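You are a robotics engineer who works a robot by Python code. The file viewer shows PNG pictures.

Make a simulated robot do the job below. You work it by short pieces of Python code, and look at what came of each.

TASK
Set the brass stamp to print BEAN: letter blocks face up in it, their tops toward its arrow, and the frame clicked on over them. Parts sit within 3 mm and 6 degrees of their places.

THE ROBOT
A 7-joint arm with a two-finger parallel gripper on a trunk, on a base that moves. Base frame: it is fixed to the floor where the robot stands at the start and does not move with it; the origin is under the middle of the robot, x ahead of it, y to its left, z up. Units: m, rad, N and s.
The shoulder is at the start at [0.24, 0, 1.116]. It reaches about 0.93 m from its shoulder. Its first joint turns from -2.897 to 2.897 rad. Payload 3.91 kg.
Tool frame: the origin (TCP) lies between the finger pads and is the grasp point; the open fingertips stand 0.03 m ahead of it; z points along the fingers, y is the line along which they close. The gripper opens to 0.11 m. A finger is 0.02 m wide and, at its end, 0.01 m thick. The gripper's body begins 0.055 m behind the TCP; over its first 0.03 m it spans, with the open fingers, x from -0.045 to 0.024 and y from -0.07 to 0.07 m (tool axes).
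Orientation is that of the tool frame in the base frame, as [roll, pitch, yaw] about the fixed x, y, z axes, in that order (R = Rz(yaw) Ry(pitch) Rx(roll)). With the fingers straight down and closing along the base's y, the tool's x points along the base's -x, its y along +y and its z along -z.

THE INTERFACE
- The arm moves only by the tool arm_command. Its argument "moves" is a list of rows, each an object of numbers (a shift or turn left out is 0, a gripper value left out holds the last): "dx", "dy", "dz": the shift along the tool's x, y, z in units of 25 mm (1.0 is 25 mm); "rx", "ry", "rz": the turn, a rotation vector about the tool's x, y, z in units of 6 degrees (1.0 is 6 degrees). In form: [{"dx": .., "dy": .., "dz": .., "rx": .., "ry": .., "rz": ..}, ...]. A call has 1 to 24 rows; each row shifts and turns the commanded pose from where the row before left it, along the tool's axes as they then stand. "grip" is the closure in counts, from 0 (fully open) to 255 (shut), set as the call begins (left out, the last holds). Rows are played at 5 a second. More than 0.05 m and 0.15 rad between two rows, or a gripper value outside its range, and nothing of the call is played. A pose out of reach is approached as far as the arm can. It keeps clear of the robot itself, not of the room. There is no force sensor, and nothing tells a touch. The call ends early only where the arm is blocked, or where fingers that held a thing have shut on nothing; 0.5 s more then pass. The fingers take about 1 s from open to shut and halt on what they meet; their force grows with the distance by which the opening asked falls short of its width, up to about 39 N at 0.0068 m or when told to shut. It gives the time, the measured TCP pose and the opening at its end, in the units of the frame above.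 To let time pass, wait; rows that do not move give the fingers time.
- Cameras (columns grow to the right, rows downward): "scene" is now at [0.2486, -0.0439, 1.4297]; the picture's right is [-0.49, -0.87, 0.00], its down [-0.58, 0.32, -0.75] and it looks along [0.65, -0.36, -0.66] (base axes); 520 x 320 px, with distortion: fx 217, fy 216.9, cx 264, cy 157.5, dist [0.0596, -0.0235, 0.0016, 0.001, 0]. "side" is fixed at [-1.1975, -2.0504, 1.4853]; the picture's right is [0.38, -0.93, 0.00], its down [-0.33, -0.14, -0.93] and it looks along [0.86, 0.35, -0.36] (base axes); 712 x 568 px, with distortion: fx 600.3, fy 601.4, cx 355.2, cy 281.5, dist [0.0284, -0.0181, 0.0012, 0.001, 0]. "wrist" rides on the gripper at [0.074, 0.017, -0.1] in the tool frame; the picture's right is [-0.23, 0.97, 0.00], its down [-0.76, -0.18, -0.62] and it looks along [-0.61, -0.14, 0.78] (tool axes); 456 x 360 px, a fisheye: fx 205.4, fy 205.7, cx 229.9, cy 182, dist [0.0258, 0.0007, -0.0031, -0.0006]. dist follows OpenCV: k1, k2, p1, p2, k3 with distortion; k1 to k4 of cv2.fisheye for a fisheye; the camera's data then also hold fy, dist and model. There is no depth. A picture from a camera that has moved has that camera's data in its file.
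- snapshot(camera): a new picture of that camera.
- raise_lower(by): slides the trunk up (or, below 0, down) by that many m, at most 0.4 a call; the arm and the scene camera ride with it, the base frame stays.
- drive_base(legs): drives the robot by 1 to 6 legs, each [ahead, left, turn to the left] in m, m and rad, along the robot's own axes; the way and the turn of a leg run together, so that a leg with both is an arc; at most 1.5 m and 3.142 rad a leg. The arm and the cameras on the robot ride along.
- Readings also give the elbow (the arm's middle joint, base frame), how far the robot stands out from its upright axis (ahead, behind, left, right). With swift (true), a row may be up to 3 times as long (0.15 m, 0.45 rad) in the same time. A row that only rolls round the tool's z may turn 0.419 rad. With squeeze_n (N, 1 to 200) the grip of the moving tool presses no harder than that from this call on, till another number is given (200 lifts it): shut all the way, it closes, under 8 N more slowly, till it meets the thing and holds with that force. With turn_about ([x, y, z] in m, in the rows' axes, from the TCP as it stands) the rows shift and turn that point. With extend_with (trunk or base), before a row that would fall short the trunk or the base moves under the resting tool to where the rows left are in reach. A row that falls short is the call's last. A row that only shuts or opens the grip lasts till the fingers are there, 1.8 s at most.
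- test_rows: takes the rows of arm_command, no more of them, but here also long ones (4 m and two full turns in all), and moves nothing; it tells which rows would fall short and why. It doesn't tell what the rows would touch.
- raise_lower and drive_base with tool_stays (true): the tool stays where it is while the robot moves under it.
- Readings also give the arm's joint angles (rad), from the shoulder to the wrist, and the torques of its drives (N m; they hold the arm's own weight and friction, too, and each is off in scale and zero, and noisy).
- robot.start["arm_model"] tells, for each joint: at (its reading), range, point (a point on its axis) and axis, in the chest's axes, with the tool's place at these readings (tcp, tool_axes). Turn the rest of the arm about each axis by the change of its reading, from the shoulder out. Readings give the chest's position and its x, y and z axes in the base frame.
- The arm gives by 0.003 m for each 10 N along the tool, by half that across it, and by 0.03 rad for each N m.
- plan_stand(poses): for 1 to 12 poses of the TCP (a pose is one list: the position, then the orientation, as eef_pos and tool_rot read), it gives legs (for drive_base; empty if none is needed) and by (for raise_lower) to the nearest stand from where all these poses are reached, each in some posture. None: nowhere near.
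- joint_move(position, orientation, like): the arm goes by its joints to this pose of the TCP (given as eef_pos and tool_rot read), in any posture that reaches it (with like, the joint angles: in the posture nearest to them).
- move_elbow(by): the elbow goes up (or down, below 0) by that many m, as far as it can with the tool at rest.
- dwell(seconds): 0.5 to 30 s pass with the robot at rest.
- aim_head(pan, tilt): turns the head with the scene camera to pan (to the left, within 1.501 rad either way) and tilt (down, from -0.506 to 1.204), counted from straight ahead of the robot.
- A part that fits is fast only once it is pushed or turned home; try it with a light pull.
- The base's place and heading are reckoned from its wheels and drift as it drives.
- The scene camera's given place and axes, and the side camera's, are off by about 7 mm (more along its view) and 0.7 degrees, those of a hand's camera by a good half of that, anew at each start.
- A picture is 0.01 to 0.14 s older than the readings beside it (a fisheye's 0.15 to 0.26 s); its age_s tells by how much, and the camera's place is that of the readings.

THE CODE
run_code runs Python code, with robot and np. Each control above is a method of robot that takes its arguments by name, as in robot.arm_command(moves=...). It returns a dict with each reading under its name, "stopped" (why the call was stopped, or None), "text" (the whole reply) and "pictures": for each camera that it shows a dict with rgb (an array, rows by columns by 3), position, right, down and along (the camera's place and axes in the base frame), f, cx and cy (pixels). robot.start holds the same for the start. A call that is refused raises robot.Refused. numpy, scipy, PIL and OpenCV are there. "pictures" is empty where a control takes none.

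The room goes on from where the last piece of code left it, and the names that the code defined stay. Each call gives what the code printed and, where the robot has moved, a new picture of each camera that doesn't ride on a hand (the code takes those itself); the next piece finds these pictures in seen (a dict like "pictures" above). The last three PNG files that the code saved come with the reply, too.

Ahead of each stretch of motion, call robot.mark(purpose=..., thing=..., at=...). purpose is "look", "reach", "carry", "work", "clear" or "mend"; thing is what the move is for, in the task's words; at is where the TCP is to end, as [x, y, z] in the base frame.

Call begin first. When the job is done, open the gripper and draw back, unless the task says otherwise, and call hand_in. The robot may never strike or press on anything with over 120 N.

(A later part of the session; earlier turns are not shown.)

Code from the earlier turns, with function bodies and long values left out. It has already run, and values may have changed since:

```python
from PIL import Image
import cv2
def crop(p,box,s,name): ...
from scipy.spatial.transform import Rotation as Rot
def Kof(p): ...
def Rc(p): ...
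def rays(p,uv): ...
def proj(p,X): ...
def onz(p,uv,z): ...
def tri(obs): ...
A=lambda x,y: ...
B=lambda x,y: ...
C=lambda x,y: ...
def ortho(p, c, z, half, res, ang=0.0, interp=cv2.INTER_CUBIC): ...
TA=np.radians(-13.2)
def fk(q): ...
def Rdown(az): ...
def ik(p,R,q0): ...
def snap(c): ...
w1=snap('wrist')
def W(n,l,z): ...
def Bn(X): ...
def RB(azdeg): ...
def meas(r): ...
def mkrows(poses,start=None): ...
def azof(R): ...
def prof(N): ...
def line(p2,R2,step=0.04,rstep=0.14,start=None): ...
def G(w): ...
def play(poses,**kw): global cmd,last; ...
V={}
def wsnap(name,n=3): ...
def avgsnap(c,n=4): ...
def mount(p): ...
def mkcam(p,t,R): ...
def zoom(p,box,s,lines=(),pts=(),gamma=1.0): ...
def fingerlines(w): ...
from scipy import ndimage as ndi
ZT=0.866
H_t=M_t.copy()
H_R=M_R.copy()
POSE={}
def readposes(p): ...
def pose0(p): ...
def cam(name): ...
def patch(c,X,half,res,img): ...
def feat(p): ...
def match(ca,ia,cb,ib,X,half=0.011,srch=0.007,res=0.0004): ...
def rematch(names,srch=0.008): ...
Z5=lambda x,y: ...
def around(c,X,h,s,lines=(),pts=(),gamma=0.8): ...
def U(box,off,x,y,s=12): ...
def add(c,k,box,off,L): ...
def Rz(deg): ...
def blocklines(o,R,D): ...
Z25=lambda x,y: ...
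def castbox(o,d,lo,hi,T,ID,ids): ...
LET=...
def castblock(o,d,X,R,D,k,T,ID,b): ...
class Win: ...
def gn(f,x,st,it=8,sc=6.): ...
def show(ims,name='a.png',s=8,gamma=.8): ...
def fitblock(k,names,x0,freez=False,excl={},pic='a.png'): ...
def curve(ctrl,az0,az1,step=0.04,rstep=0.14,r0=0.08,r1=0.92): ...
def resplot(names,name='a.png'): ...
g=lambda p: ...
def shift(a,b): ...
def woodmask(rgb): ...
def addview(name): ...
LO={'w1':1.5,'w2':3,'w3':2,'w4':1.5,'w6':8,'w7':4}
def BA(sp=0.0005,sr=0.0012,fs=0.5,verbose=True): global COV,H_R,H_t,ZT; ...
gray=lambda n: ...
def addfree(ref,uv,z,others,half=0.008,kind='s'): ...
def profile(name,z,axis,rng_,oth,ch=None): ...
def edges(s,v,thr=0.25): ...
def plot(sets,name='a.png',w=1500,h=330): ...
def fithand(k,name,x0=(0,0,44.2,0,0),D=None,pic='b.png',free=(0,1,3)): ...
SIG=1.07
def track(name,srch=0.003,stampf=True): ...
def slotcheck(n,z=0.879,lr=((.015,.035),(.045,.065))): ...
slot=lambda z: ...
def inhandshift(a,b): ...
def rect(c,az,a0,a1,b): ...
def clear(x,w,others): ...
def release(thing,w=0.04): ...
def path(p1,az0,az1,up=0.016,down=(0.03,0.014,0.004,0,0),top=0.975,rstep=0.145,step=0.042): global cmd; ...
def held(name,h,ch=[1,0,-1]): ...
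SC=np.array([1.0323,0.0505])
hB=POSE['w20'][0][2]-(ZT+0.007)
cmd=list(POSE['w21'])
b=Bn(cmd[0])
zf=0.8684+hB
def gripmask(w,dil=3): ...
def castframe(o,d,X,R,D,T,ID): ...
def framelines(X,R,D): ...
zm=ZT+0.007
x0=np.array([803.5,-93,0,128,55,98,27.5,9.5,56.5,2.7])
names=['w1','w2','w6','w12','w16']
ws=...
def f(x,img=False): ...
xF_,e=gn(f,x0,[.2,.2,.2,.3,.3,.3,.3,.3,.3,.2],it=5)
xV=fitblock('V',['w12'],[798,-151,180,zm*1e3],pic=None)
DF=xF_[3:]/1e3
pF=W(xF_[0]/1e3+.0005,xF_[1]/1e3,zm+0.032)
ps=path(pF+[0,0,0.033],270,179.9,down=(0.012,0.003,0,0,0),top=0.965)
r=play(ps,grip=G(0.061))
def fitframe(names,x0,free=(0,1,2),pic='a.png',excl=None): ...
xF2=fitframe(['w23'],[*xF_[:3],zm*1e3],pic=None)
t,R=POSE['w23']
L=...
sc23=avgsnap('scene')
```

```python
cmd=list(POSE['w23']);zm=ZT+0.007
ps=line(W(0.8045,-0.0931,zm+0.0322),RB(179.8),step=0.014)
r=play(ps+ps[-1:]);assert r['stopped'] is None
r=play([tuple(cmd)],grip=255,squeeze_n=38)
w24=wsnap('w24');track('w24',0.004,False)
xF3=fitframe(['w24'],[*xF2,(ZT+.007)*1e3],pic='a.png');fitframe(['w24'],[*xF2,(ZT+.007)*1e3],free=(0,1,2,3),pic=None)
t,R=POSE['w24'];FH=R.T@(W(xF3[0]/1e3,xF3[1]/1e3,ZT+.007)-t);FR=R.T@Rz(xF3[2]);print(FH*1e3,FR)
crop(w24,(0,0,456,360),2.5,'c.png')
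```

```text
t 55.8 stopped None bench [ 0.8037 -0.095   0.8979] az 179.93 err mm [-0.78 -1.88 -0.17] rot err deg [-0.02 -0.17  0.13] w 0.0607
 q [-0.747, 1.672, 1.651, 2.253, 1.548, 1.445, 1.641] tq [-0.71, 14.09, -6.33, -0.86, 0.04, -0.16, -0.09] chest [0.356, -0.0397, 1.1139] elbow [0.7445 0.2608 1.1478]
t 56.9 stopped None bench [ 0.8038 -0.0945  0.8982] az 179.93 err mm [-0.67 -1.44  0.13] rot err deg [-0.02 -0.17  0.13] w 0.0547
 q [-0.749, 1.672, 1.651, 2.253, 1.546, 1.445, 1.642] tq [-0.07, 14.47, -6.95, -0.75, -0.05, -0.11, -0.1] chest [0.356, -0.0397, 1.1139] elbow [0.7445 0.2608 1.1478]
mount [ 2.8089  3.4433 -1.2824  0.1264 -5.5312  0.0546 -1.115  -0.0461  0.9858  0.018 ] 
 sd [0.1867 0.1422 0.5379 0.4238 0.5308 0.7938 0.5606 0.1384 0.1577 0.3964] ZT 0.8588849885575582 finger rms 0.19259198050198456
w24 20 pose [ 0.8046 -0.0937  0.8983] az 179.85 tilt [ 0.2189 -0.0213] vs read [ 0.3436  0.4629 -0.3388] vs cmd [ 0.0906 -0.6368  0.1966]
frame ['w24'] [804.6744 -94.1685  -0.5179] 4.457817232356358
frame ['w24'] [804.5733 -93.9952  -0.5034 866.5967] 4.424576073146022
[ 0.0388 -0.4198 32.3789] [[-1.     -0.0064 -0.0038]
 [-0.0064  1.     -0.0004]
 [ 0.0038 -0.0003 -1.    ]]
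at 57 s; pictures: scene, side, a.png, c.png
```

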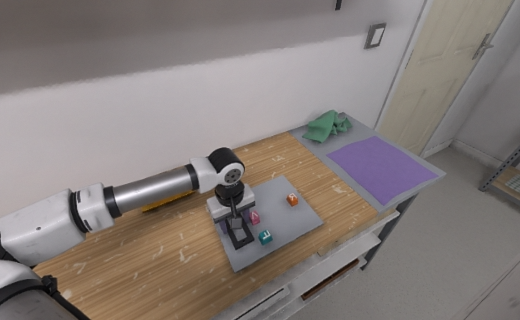

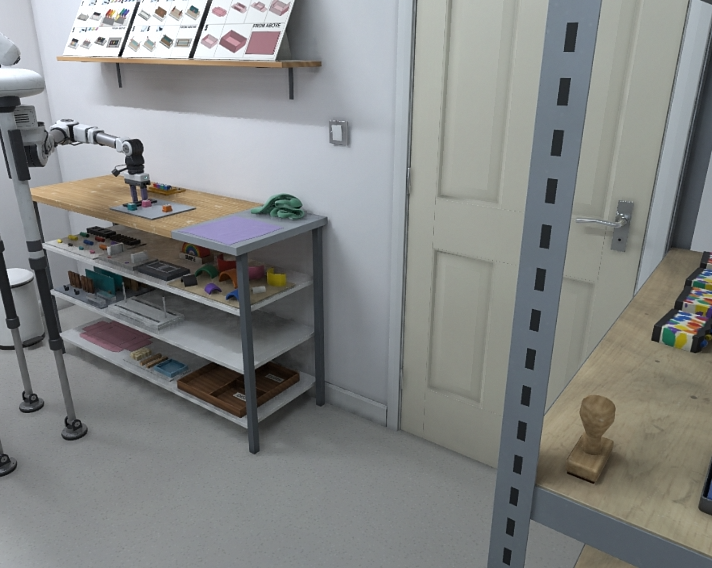

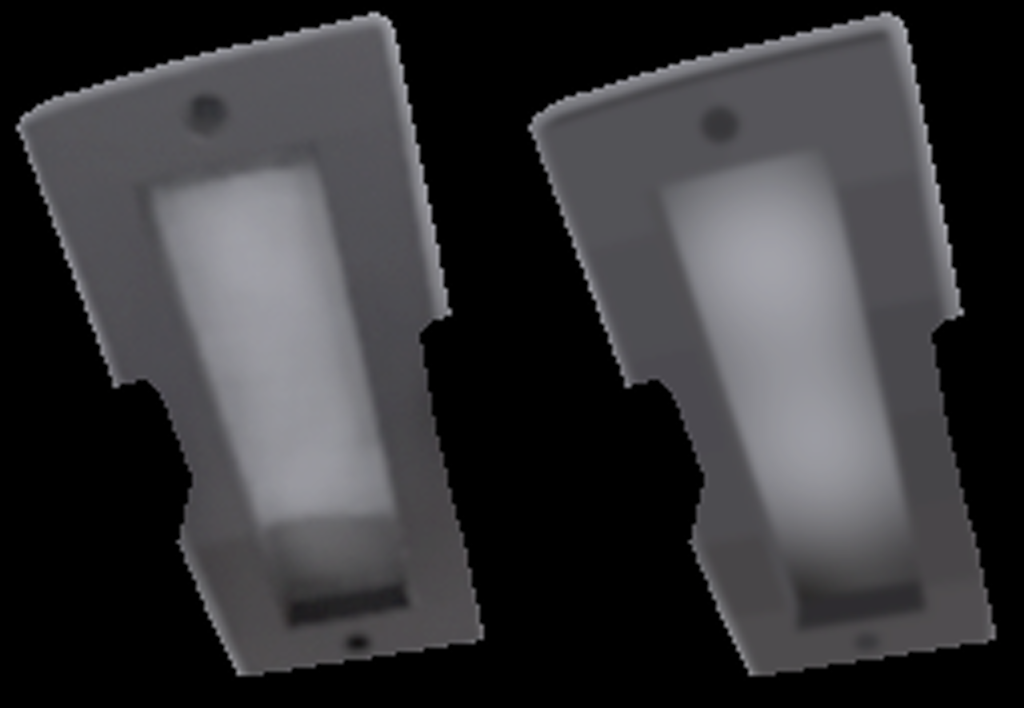

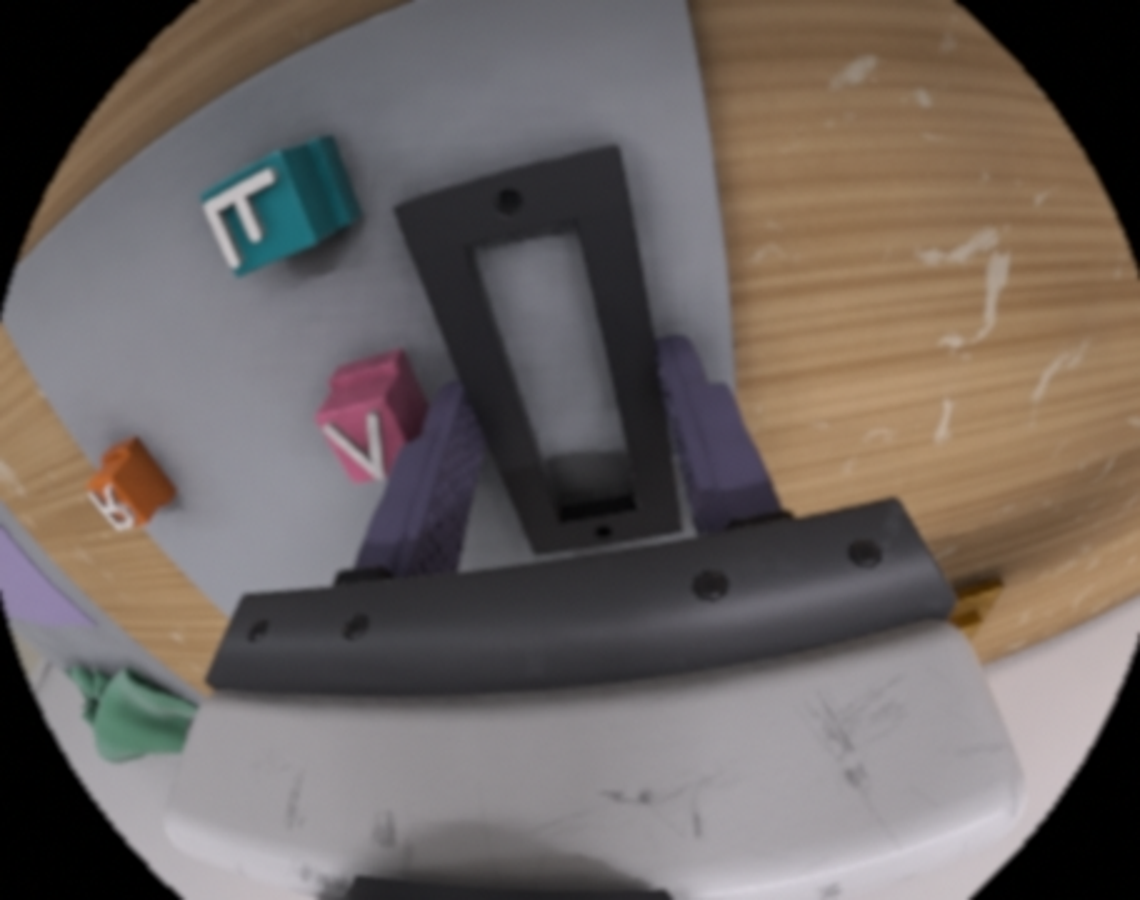

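```python
for n in('w23','w24'):
  for z in(ZT+.007+.010,):
    print(n,z)
    for a in((.743,.753),(.76,.78),(.852,.864)):print(' l',a,edges(*profile(n,z,'l',(-.125,-.062),a),0.5))
    for a in((-.104,-.099),(-.089,-.084),(-.0945,-.093)):print(' n',a,edges(*profile(n,z,'n',(.735,.873),a),0.2))
for z in (0.879,0.885):
  Image.fromarray(np.vstack([np.hstack([ortho(cam(n),W(SC[0],SC[1]+s*.0565,0),z,0.012,0.0001,TA,cv2.INTER_LANCZOS4) for n in ns]) for s,ns in((-1,['w8','w9','w10','w14','w18','w21','w22']),(1,['w6','w10','w13','w14','w17','w6','w6']))])).save('a.png' if z<.88 else 'b.png')
```

```text
w23 0.8758849885575583
 l (0.743, 0.753) [(-120.3, -2.0), (-64.9, 2.6)]
 l (0.76, 0.78) [(-120.2, -2.4), (-105.1, 1.9), (-84.3, -0.5), (-83.0, -0.6), (-78.8, -2.0), (-65.2, 2.7)]
 l (0.852, 0.864) [(-120.7, -1.7), (-65.7, 2.0)]
 n (-0.104, -0.099) [(735.7, -0.4), (739.2, -2.3), (756.9, 1.3), (761.8, 0.4), (773.3, 0.2), (836.5, -0.3), (838.9, -0.3), (846.7, -1.4), (852.1, 0.7), (867.7, 1.6)]
 n (-0.089, -0.084) [(735.6, -0.4), (739.3, -2.3), (757.9, 1.5), (763.2, 0.4), (836.8, -0.2), (839.2, -0.3), (846.9, -1.6), (852.4, 0.8), (867.6, 1.8)]
 n (-0.0945, -0.093) [(735.6, -0.4), (739.4, -2.1), (744.0, -1.3), (749.3, 0.9), (751.8, -0.3), (753.7, -0.3), (757.4, 2.1), (760.9, 0.5), (762.4, 0.5), (765.1, 0.2), (823.1, -0.2), (837.6, -0.4), (839.7, -0.5), (846.8, -1.8), (852.6, 0.7), (858.7, -0.9), (862.4, 0.7), (867.6, 1.8)]
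w24 0.8758849885575583
 l (0.743, 0.753) [(-121.1, -2.6), (-95.2, -0.5), (-90.9, 0.5), (-65.6, 3.5)]
 l (0.76, 0.78) [(-121.0, -2.7), (-105.5, 2.1), (-83.3, -0.7), (-79.6, -2.4), (-65.9, 3.2), (-62.5, 0.5)]
 l (0.852, 0.864) [(-121.5, -1.6), (-96.3, -0.5), (-91.7, 0.5), (-66.4, 1.9), (-62.6, -1.3)]
 n (-0.104, -0.099) [(736.4, -0.5), (739.3, -2.5), (753.7, -0.2), (756.9, 1.4), (760.6, 0.3), (762.3, 0.3), (818.9, -0.2), (823.3, -1.3), (830.5, -0.2), (839.1, -0.3), (845.1, -0.5), (852.7, 0.8), (868.0, 0.9), (872.2, -0.8)]
 n (-0.089, -0.084) [(736.1, -0.5), (739.2, -2.8), (755.1, 0.3), (757.6, 2.4), (761.0, 0.5), (819.9, -0.3), (821.4, -0.3), (825.3, -1.2), (837.8, -0.2), (840.1, -0.2), (845.4, -0.7), (852.7, 0.9), (868.0, 1.3), (872.2, -1.1)]
 n (-0.0945, -0.093) [(735.6, -0.6), (739.2, -2.7), (743.7, -1.9), (747.5, 0.4), (749.9, 0.9), (754.0, -0.3), (757.2, 2.4), (759.8, 0.6), (761.1, 0.5), (764.2, 0.3), (765.9, 0.2), (818.7, -0.2), (823.9, -1.3), (827.0, -0.2), (834.5, -0.3), (836.9, -0.2), (839.0, -0.4), (845.4, -0.5), (853.3, 0.8), (858.6, -0.9), (862.9, 1.0), (868.0, 1.1), (872.3, -1.0)]
at 57 s; pictures: a.png, b.png
```

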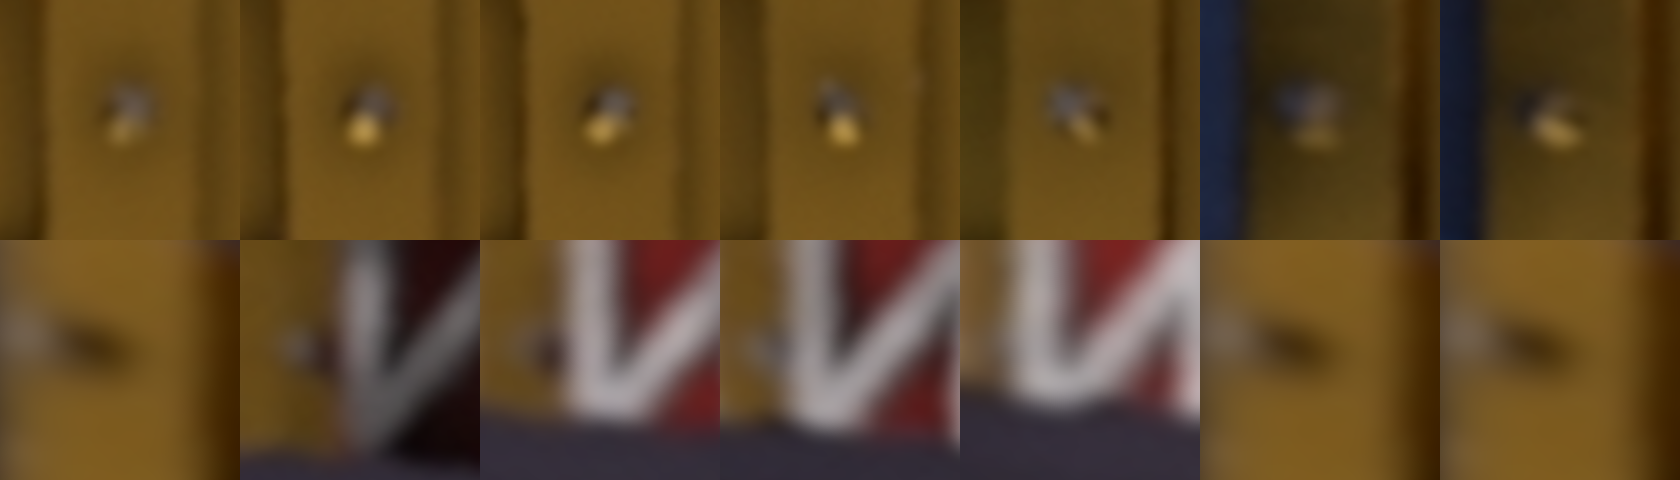

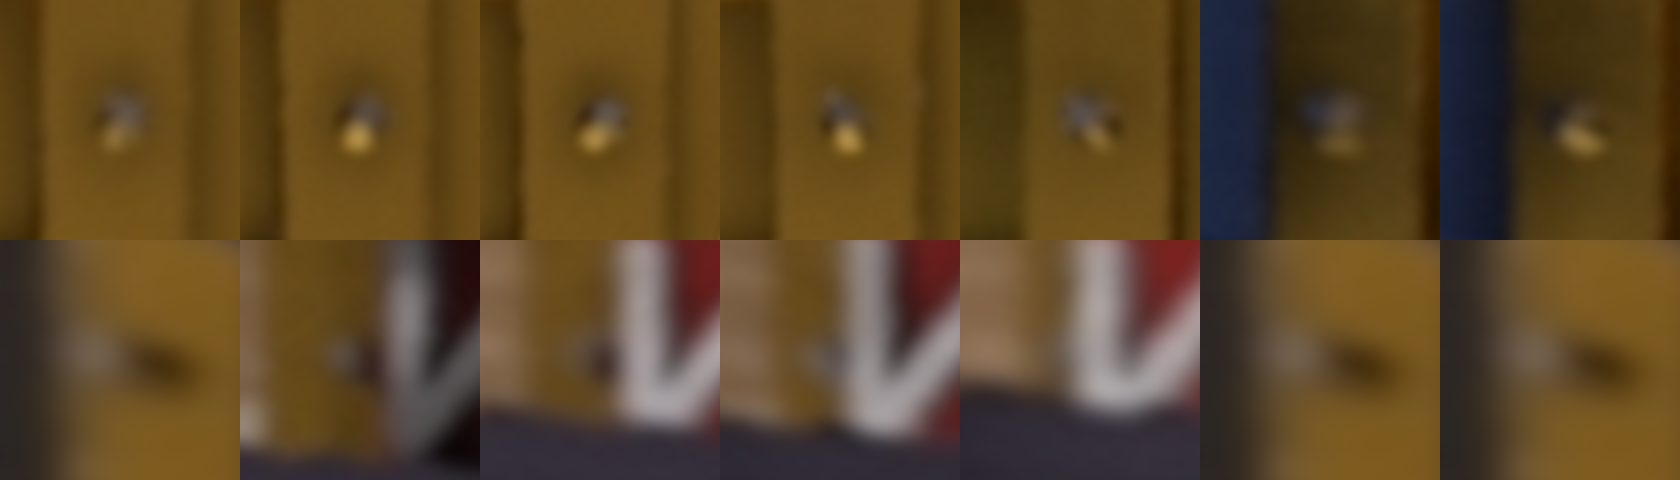

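```python
t,R=POSE['w24'];FH=R.T@(W(0.80365,-0.09365,ZT+.007)-t);FR=R.T@Rz(-0.31);print(FH*1e3)
DF=np.array([128.6,55.1,98.6,28.5,10,56.9,3])/1e3;SC=np.array([1.0324,0.0504])
RF=Rz(90.1)@FR.T;tcpF=lambda z:W(SC[0],SC[1],z)-RF@FH;print(azof(RF),Bn(tcpF(0.879)))
cmd[0]=cmd[0]+W(0,-.0003,0)
robot.mark(purpose='carry',thing='frame',at=list(tcpF(0.879)))
ps=path(tcpF(0.902),179.8,azof(RF),up=0.04,down=(0.014,0.004,0,0,0),top=0.965);ps=ps[:-5]+[(p,RF) for p,_ in ps[-5:]];print(len(ps))
r=play(ps);w25=wsnap('w25');track('w25',0.005)
def framecheck(n):
    t,R=POSE[n];X=t+R@FH;print('frame bottom centre',Bn(X));z=X[2]+.01
    for a in((-.011,-.001),(.005,.025),(.10,.111)):print(' n',a,edges(*profile(n,z,'n',(1.0,1.065),a,[1,0,-.6]),0.6))
    for a in((1.021,1.026),(1.0315,1.0335)):print(' l',a,edges(*profile(n,z,'l',(-.02,.005),a,[1,0,-.6]),0.4))
    return X,R@FR
X,Rf=framecheck('w25');slotcheck('w25',lr=((-.01,-.002),))
rim=lambda z:[W(SC[0]+a*.02755,SC[1]+b*.0643,z) for a,b in[(-1,-1),(1,-1),(1,1),(-1,1),(-1,-1)]]
Image.fromarray(np.hstack([zoom(cam('w25'),(110,30,310,240),4,L,gamma=.7) for L in([],[rim(.879)]+framelines(X,Rf,DF)[1::2])])).save('a.png')
```

```text
[ 1.0645  0.096  32.3748]
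270.25695871861967 [1.0325 0.0513 0.9114]
19
t 60.8 stopped None bench [1.0327 0.0517 0.9348] az 270.07 err mm [0.2  0.34 0.42] rot err deg [ 0.12 -0.07 -0.19] w 0.0547
 q [-0.759, 1.731, 1.681, 1.496, 1.41, 1.477, 0.845] tq [-0.69, 21.14, -8.55, -2.09, -0.05, -0.1, -0.01] chest [0.356, -0.0397, 1.1139] elbow [0.7411 0.2592 1.1702]
mount [ 2.8212  3.4266 -1.2958  0.1516 -5.5097 -0.1876 -1.1155 -0.0427  0.9891  0.0185] 
 sd [0.1863 0.1419 0.5371 0.4198 0.5266 0.7829 0.5599 0.1384 0.1576 0.3963] ZT 0.8588844772611738 finger rms 0.19444145774576976
w25 49 pose [1.0326 0.0511 0.9345] az 270.14 tilt [0.2279 0.3521] vs read [ 0.1268 -0.5965  0.0818] vs cmd [ 0.1316 -0.2253  0.1197]
frame bottom centre [1.0326 0.0503 0.9021]
 n (-0.011, -0.001) [(1004.9, -4.5)]
 n (0.005, 0.025) [(1005.0, -3.7), (1018.8, -0.7), (1028.3, 0.9), (1032.3, -1.2), (1035.7, 1.2), (1039.0, -1.3), (1041.4, 1.1)]
 n (0.1, 0.111) [(1000.7, 2.7), (1005.3, -2.6), (1060.3, 2.2)]
 l (1.021, 1.026) [(-17.4, -0.8), (-16.2, -0.8), (-13.8, -1.7), (4.5, -0.5)]
 l (1.0315, 1.0335) [(-18.8, -0.5), (-17.9, -0.5), (-14.0, -2.0), (-9.4, -0.4), (-5.1, 0.5), (1.7, 2.1), (4.5, -2.0)]
n (-0.01, -0.002) [(1003.3, -2.7)]
l [(-10.2, -0.9)] arrow []
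at 61 s; pictures: scene, side, a.png
```

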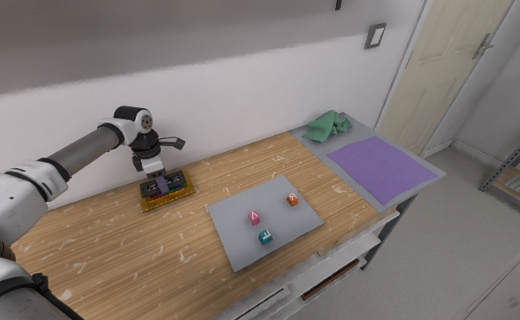

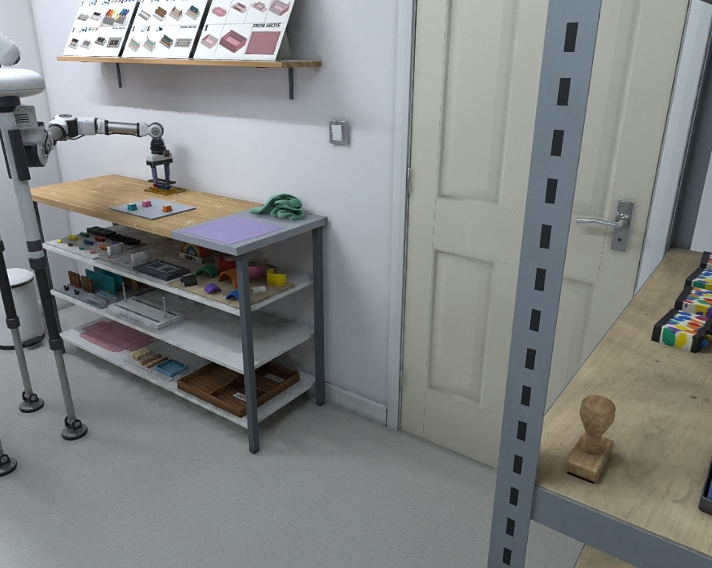

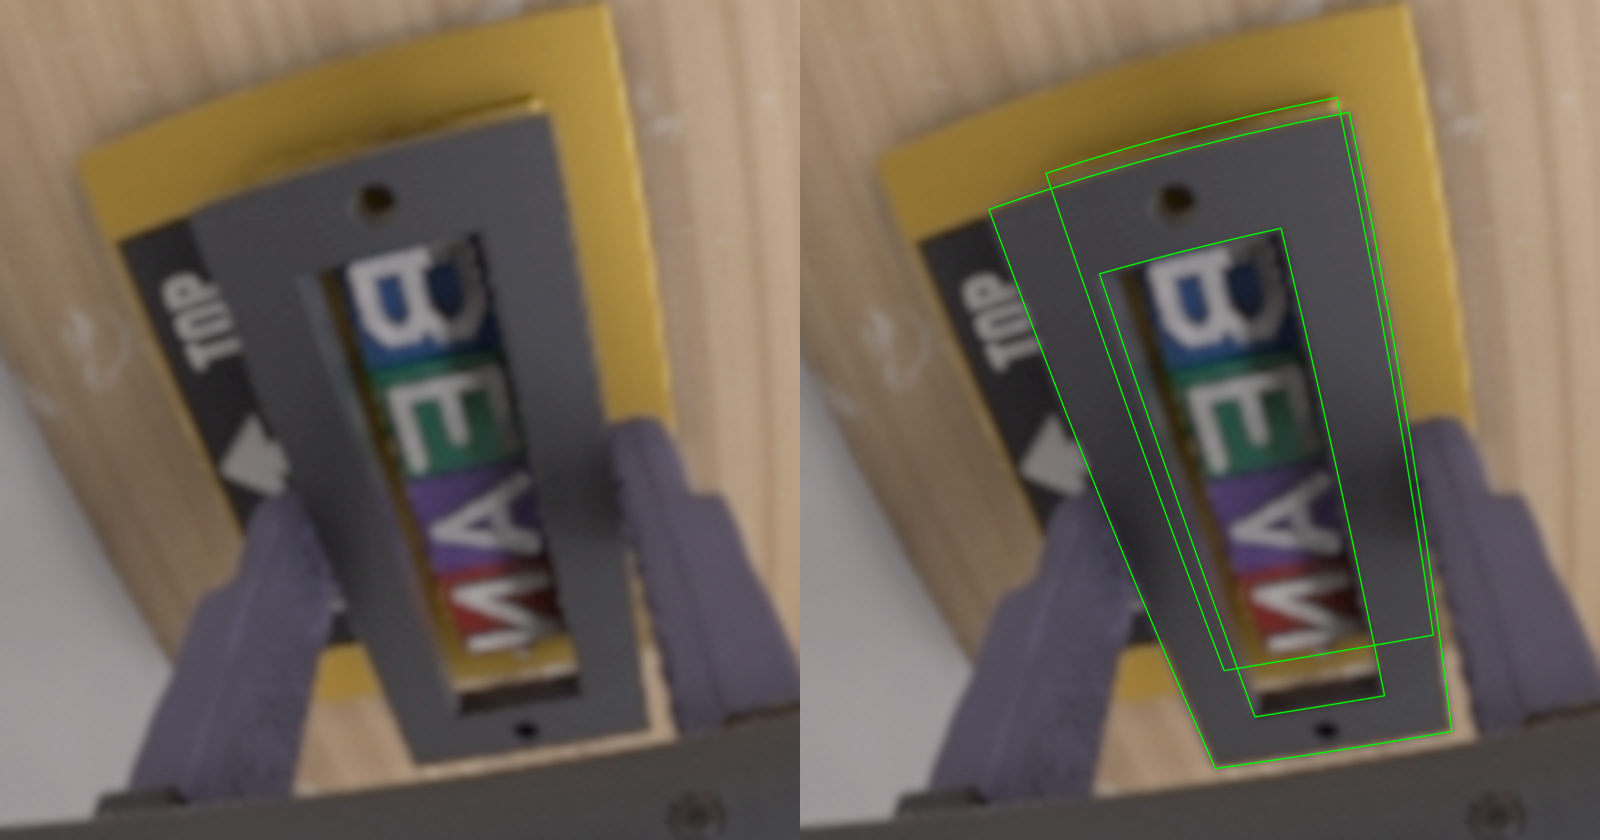

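```python
cmd=list(POSE['w25']);RF=Rot.from_euler('z',np.radians(.1)).as_matrix()@RF
ps=[(tcpF(z)+W(.0002,.0001,0),RF) for z in(0.900,0.896,0.892,0.8885,0.885,0.882,0.8797,0.879,0.879,0.879)]
r=play(ps);w26=wsnap('w26');track('w26',0.003)
X,Rf=framecheck('w26')
def frameshift(a,b):
    o=[]
    for y,x in((80,204),(212,241)):
        f=lambda n:gray(n)[y-7:y+8,x-10:x+11]
        try:o.append(cv2.findTransformECC(f(a),f(b),np.eye(2,3,dtype=np.float32),cv2.MOTION_TRANSLATION,(3,100,1e-7))[1][:,2])
        except Exception:o.append(None)
    return o
print(frameshift('w25','w26'))
Image.fromarray(np.hstack([zoom(cam('w26'),(110,30,310,240),4,L,gamma=.7) for L in([],[rim(.879)]+framelines(X,Rf,DF)[1::2])])).save('a.png')
```

```text
t 62.9 stopped None bench [1.0328 0.0511 0.9119] az 270.58 err mm [ 0.14 -0.35  0.52] rot err deg [-0.39 -0.02  0.23] w 0.0547
 q [-0.759, 1.7, 1.703, 1.494, 1.429, 1.449, 0.84] tq [-1.59, 20.85, -6.87, -2.82, 0.22, 0.38, -0.06] chest [0.3558, -0.0399, 1.114] elbow [0.7378 0.2605 1.1553]
mount [ 2.8223  3.4413 -1.301   0.1565 -5.5373 -0.0475 -1.1033 -0.0439  0.9905  0.0151] 
 sd [0.1854 0.141  0.5362 0.4158 0.5211 0.7708 0.5588 0.1384 0.1574 0.3963] ZT 0.8588966686558682 finger rms 0.193647004281614
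w26 43 pose [1.0325 0.052  0.9119] az 270.58 tilt [ 0.0198 -0.1327] vs read [-0.4718  0.2693 -0.1434] vs cmd [-0.1572  0.6003  0.5192]
frame bottom centre [1.0324 0.0509 0.8795]
 n (-0.011, -0.001) [(1005.1, -4.3), (1060.3, 1.4), (1062.4, -1.6)]
 n (0.005, 0.025) [(1005.1, -3.7), (1018.5, -1.5), (1022.6, 3.8), (1026.6, -2.4), (1032.4, 1.9), (1036.8, -1.8), (1040.9, 1.6), (1045.0, -2.3), (1047.2, 0.9), (1060.0, 1.6), (1062.3, -1.9)]
 n (0.1, 0.111) [(1000.5, 2.2), (1004.6, -2.1), (1059.7, 2.3)]
 l (1.021, 1.026) [(-18.5, -0.6), (-17.5, -0.6), (-16.2, -0.6), (-13.5, -2.0), (2.2, -2.0)]
 l (1.0315, 1.0335) [(-19.4, -0.5), (-17.4, -0.6), (-13.6, -2.1), (-9.2, -0.4), (-7.6, 0.6), (-5.7, -0.8), (-4.1, 0.5), (2.4, -1.8)]
[array([0.0425, 2.34  ], dtype=float32), None]
at 63 s; pictures: scene, side, a.png
```

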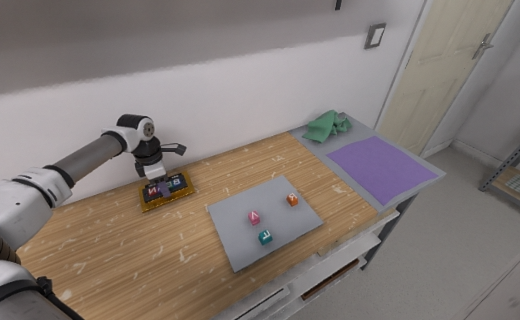

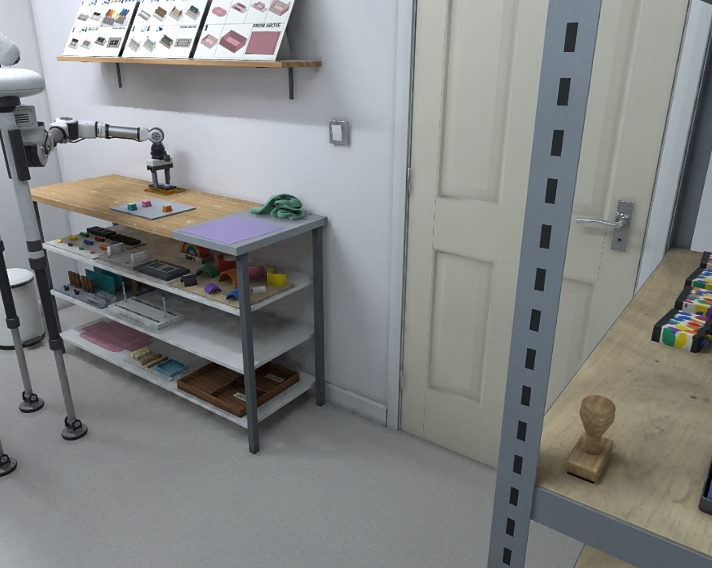

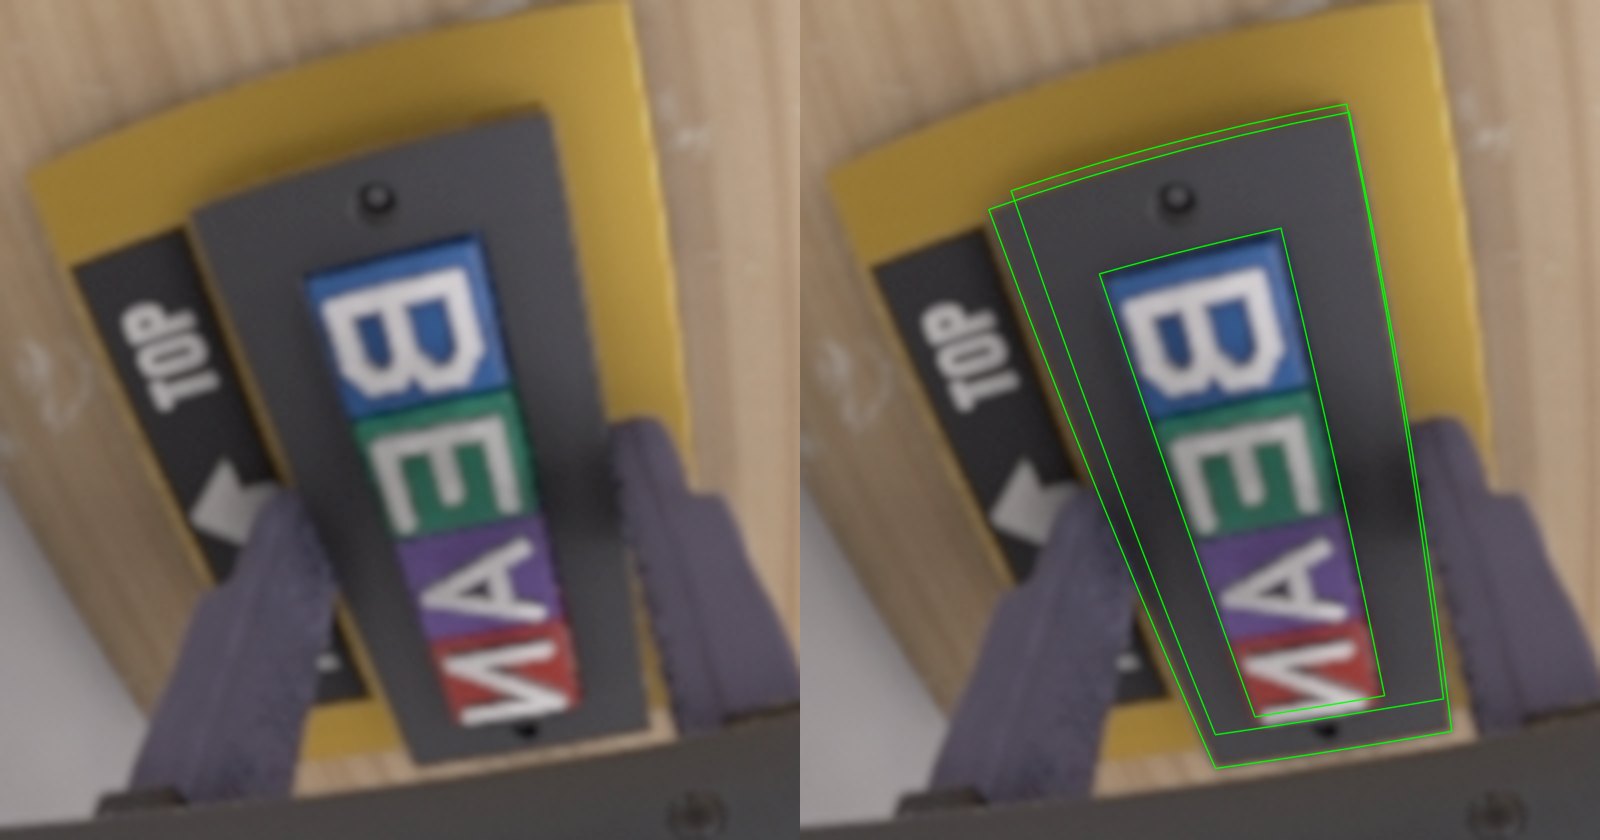

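```python
seat=cmd[0].copy()+W(0,.0003,0)
robot.mark(purpose='work',thing='frame',at=list(seat))
r=play([(seat-[0,0,d],RF) for d in(0.002,0.0045,0.007,0.008,0.008,0.008)])
w27=wsnap('w27');LO['w27']=6;track('w27',0.003);X,Rf=framecheck('w27')
def force(r,t0=np.array([-0.05,21.3,-7.95,-2.05,-0.05,-0.14,-0.05])):
    q=np.array(r['joint angles']);p,R,_=fk(q);J=np.array([np.r_[fk(q+e)[0]-p,Rot.from_matrix(fk(q+e)[1]@R.T).as_rotvec()]/1e-5 for e in np.eye(7)*1e-5])
    w=1/np.array([.25,.3,.25,.3,.05,.08,.03]);return np.round(np.linalg.lstsq(J*w[:,None],(np.array(r['joint torques'])-t0)*w,rcond=None)[0],2)
print('force by the hand',force(w26['read']),force(r))
Image.fromarray(np.hstack([zoom(cam(n),(110,30,310,240),4,gamma=.7) for n in('w26','w27')])).save('a.png')
```

```text
t 64.2 stopped None bench [1.0327 0.0517 0.9109] az 270.64 err mm [ 0.01 -0.06  7.52] rot err deg [-0.22 -0.02  0.28] w 0.0547
 q [-0.754, 1.696, 1.707, 1.491, 1.433, 1.447, 0.838] tq [-1.28, 15.55, -3.65, -2.48, 0.37, -0.34, -0.02] chest [0.3559, -0.0398, 1.1146] elbow [0.7412 0.2598 1.1557]
mount [ 2.8228  3.4417 -1.3023  0.1611 -5.5342 -0.0489 -1.1027 -0.0437  0.9909  0.0152] 
 sd [0.1853 0.1409 0.5365 0.4151 0.5201 0.7705 0.559  0.1384 0.1574 0.3963] ZT 0.8588972549381213 finger rms 0.1936878468949506
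w27 43 pose [1.0325 0.0512 0.9108] az 270.59 tilt [0.0204 0.0636] vs read [-0.2002 -0.6076 -0.0853] vs cmd [-0.2016 -0.5094  7.3923]
frame bottom centre [1.0324 0.0502 0.8784]
 n (-0.011, -0.001) [(1005.1, -4.1), (1060.4, 1.8), (1062.6, -2.1)]
 n (0.005, 0.025) [(1005.1, -3.5), (1018.5, -1.7), (1022.7, 3.7), (1026.7, -2.4), (1032.5, 1.9), (1037.0, -1.8), (1041.3, 1.7), (1045.3, -2.2), (1047.6, 0.7), (1060.0, 1.9), (1062.6, -2.2)]
 n (0.1, 0.111) [(1000.5, 2.0), (1004.5, -2.1), (1019.0, 1.0), (1059.6, 2.2)]
 l (1.021, 1.026) [(-18.3, -0.6), (-14.5, -1.9), (2.9, -1.3)]
 l (1.0315, 1.0335) [(-18.5, -0.6), (-16.5, -0.7), (-14.3, -2.1), (-9.5, -0.6), (-7.9, 1.2), (-5.6, -0.8), (3.1, -1.3)]
force by the hand [ 0.5   2.64 -1.22 -0.    0.31  0.01] [  2.11   2.1  -12.77  -0.3   -0.01  -0.03]
at 64 s; pictures: scene, side, a.png
```

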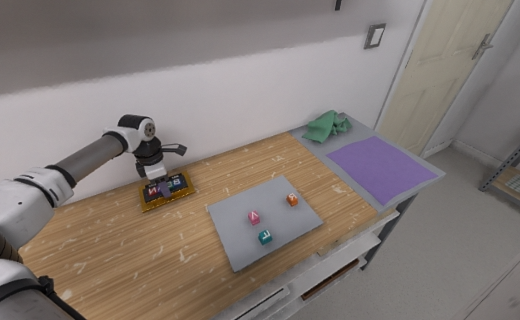

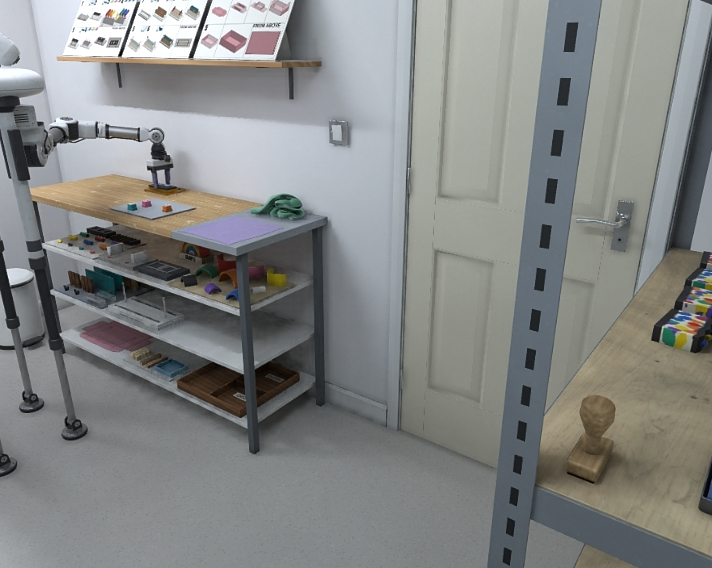

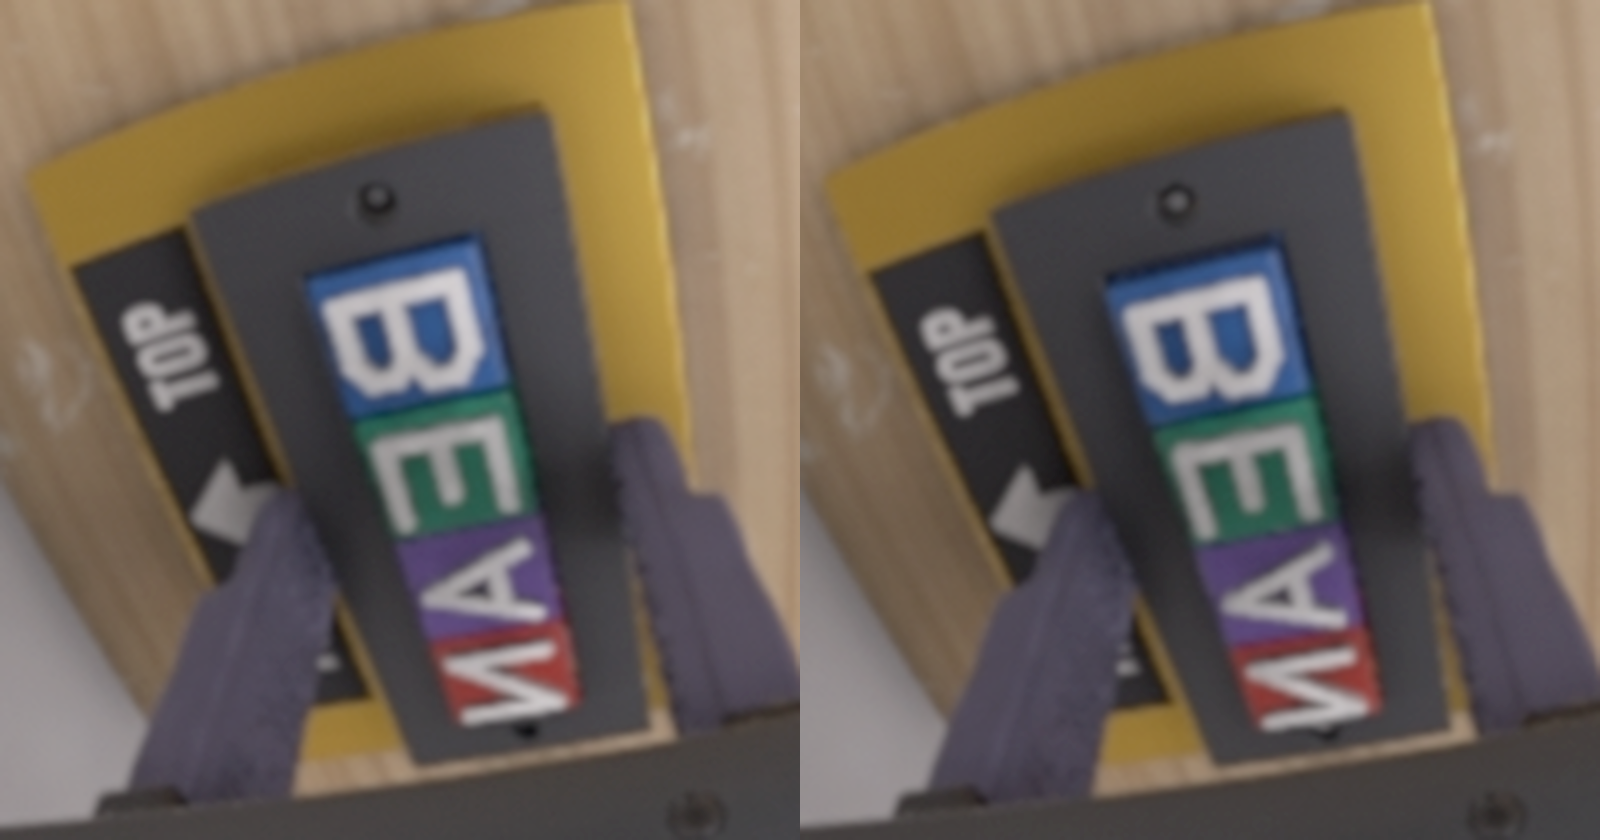

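```python
r=play([(seat-[0,0,d],RF) for d in(0.006,0.004)]);F=force(r);print(F)
if F[2]<-2:
    r=play([(seat+[0,0,d],RF) for d in(-0.0015,0.001,0.003,0.003,0.003)]);print(force(r))
w28=wsnap('w28');LO['w28']=6;track('w28',0.003,False);X,Rf=framecheck('w28')
for n in('w26','w27','w28'):print(n,edges(*profile(n,0.8692,'l',(-.02,.0),(1.085,1.092)),0.6),edges(*profile(n,0.8692,'n',(1.09,1.1),(-.005,.03)),0.6))
Image.fromarray(np.hstack([zoom(cam(n),(110,30,310,240),4,gamma=.7) for n in('w27','w28')])).save('a.png')
```

```text
t 64.8 stopped None bench [1.0327 0.0517 0.9109] az 270.64 err mm [ 0.01 -0.06  3.52] rot err deg [-0.22 -0.02  0.28] w 0.0547
 q [-0.756, 1.698, 1.707, 1.492, 1.433, 1.449, 0.838] tq [-1.78, 18.64, -5.27, -2.44, 0.31, -0.25, -0.07] chest [0.3563, -0.0399, 1.1143] elbow [0.7412 0.2598 1.1557]
[-0.77  2.94 -6.84 -0.4  -0.48  0.02]
t 65.9 stopped None bench [1.0328 0.0517 0.9109] az 270.64 err mm [ 0.1  -0.04 -3.48] rot err deg [-0.22 -0.02  0.28] w 0.0547
 q [-0.757, 1.7, 1.705, 1.497, 1.431, 1.447, 0.836] tq [-1.61, 24.21, -9.26, -3.98, 0.32, 0.24, 0.02] chest [0.3568, -0.0402, 1.1123] elbow [0.7439 0.2626 1.1553]
[ 4.05  2.94  5.52 -0.06  0.88 -0.07]
mount [ 2.8227  3.4409 -1.2968  0.1625 -5.5373 -0.0608 -1.1107 -0.0436  0.9902  0.018 ] 
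 sd [0.1853 0.141  0.5365 0.4147 0.5202 0.7688 0.559  0.1384 0.1574 0.3964] ZT 0.8588893063367745 finger rms 0.19376629851346214
w28 40 pose [1.0325 0.0512 0.9108] az 270.59 tilt [0.0038 0.0635] vs read [-0.2241 -0.6134 -0.0191] vs cmd [-0.1939 -0.5154 -3.5529]
frame bottom centre [1.0324 0.0502 0.8784]
 n (-0.011, -0.001) [(1005.1, -4.3), (1060.3, 1.9), (1062.6, -2.2)]
 n (0.005, 0.025) [(1005.0, -3.7), (1018.5, -1.7), (1022.6, 3.8), (1026.7, -2.4), (1032.5, 2.0), (1037.0, -1.9), (1041.3, 1.7), (1045.2, -2.3), (1047.6, 0.7), (1060.0, 2.0), (1062.5, -2.3)]
 n (0.1, 0.111) [(1000.5, 2.2), (1004.5, -2.1), (1019.1, 1.0), (1059.7, 2.3)]
 l (1.021, 1.026) [(-18.9, -0.6), (-17.7, -0.6), (-14.5, -2.0), (3.2, -1.4)]
 l (1.0315, 1.0335) [(-18.3, -0.7), (-14.3, -2.1), (-9.4, -0.5), (-7.9, 1.3), (-5.5, -0.9), (3.0, -1.4)]
w26 [(-8.9, -3.2)] [(1090.3, -1.2), (1095.3, 2.3)]
w27 [(-8.8, -3.2)] [(1090.3, -1.2), (1095.2, 2.2)]
w28 [(-8.9, -3.3)] [(1090.3, -1.2), (1095.3, 2.3)]
at 66 s; pictures: scene, side, a.png
```

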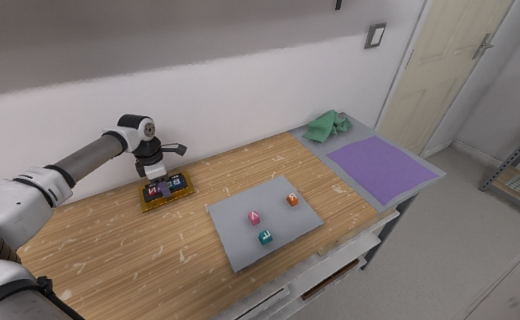

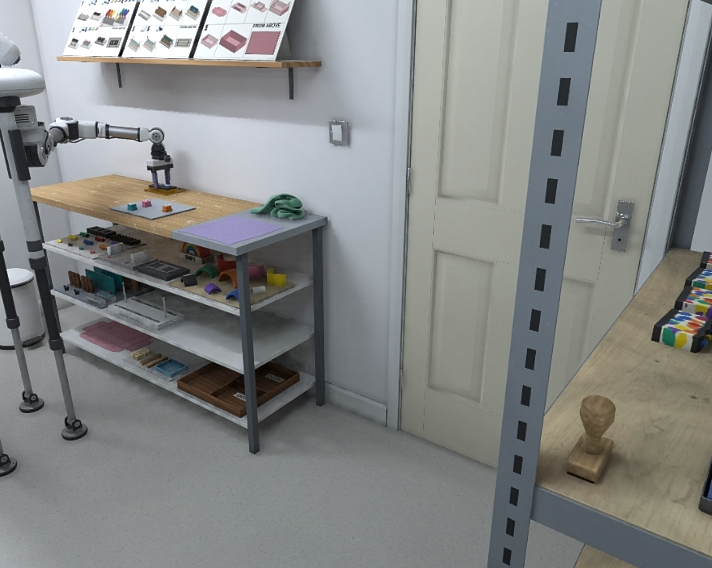

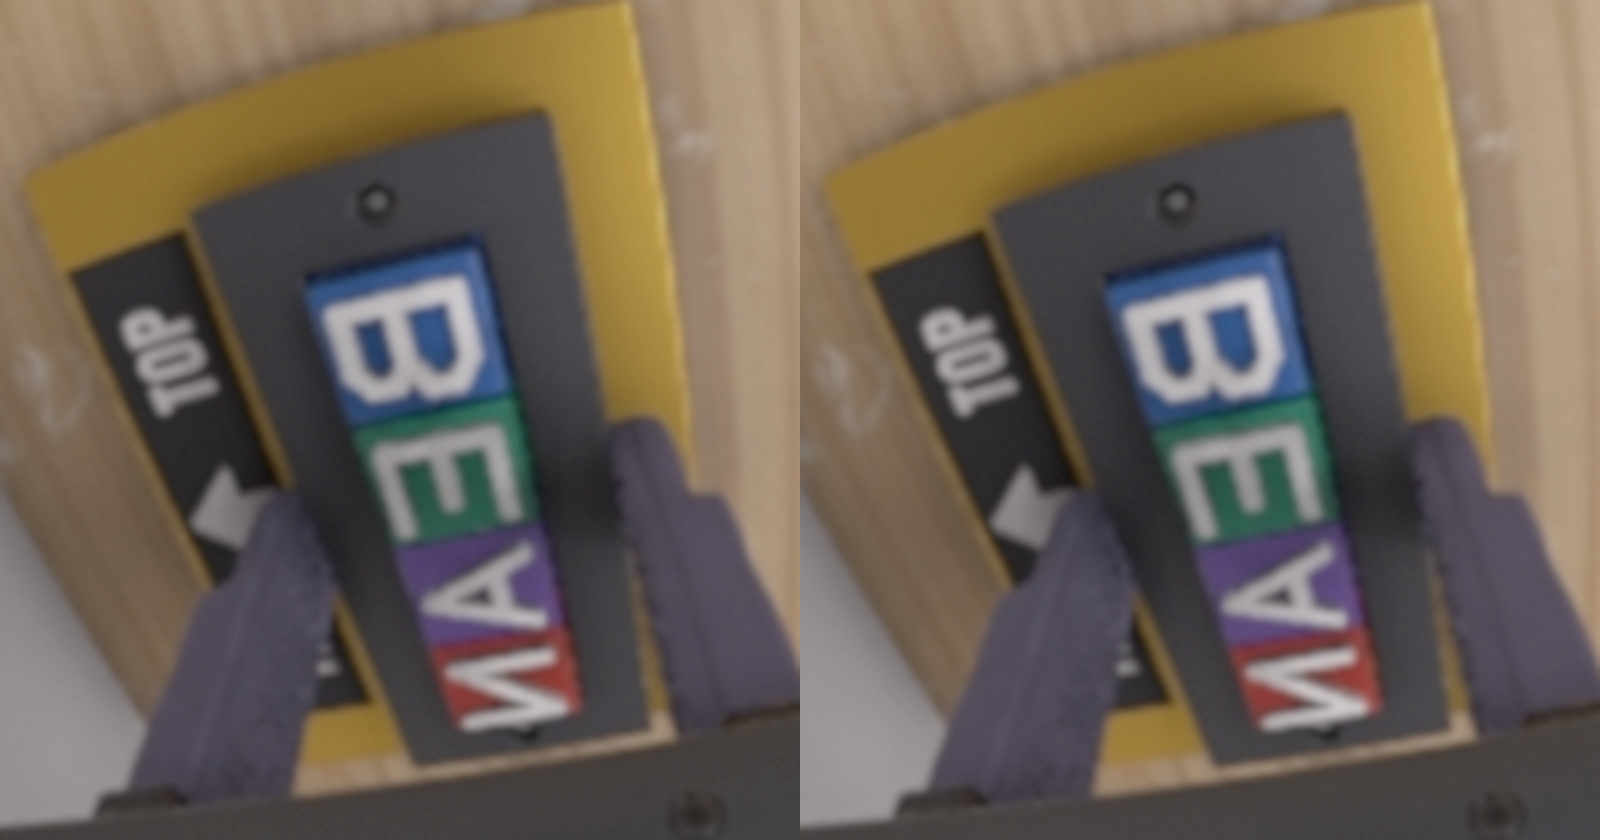

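```python
pe=W(0.985,0.04,1.04)
robot.mark(purpose='clear',thing='frame',at=list(pe))
r=play([tuple(cmd)],grip=G(0.078));assert r['width']>0.07
ps=curve([cmd[0]+[0,0,0.08],pe],azof(RF),270,step=0.035)
r=play(ps+ps[-1:]*2,grip=0)
w29=wsnap('w29');track('w29',0.004);sc29=avgsnap('scene')
o=ortho(cam('w29'),W(SC[0]+.015,SC[1],0),0.893,(0.09,0.065),0.0002,TA,cv2.INTER_LANCZOS4)
Image.fromarray(np.hstack([o,o[:,::-1]])).save('a.png');crop(w29,(0,0,456,360),2.5,'c.png')
for n in('w28','w29'):
  for k,dl in zip('NAEB',(.036,.012,-.012,-.036)):
    o=ortho(cam(n),W(SC[0],SC[1]+dl,0),0.8954,(0.0115,0.0135),0.0001,TA).min(2).astype(float);m=o>(o.max()+np.percentile(o,15))/2
    v,u=np.nonzero(m);print(n,k,'letter off its place, mm (right, up): %.1f %.1f'%(((u.min()+u.max())/2-115)/10,(135-(v.min()+v.max())/2)/10))
```

```text
t 66.9 stopped None bench [1.0324 0.0534 0.9142] az 270.64 err mm [-0.29  1.62 -0.18] rot err deg [-0.22 -0.02  0.28] w 0.0789
 q [-0.757, 1.703, 1.703, 1.492, 1.429, 1.452, 0.84] tq [-0.23, 21.03, -8.2, -2.49, -0.1, -0.05, -0.05] chest [0.3565, -0.0399, 1.1125] elbow [0.7408 0.2626 1.1578]
t 68.5 stopped None bench [0.9832 0.0411 1.0412] az 270.07 err mm [-1.81  1.1   1.2 ] rot err deg [-0.29  0.03  0.07] w 0.1096
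 q [-0.85, 1.878, 1.52, 1.634, 1.257, 1.597, 0.771] tq [-0.29, 18.47, -7.72, -3.31, -0.04, -0.16, 0.0] chest [0.3565, -0.04, 1.1124] elbow [0.7072 0.2766 1.2208]
mount [ 2.8006  3.4676 -1.3085  0.4738 -5.3019 -0.2597 -1.1142 -0.0407  0.9916  0.02  ] 
 sd [0.1839 0.1395 0.5358 0.3996 0.5013 0.7629 0.5583 0.1383 0.1572 0.3963] ZT 0.8588857844828628 finger rms 0.19720095891872685
w29 91 pose [0.9844 0.0406 1.0414] az 270.07 tilt [ 0.0137 -0.3384] vs read [ 0.8059 -0.8787  0.1   ] vs cmd [-0.5592  0.6469  1.4201]
w28 N letter off its place, mm (right, up): -1.3 -0.4
w28 A letter off its place, mm (right, up): -0.9 -0.2
w28 E letter off its place, mm (right, up): -0.6 0.1
w28 B letter off its place, mm (right, up): -0.2 0.3
w29 N letter off its place, mm (right, up): -1.1 -0.1
w29 A letter off its place, mm (right, up): -0.8 -0.3
w29 E letter off its place, mm (right, up): -0.6 -0.1
w29 B letter off its place, mm (right, up): -0.2 0.2
at 69 s; pictures: scene, side, a.png, c.png
```

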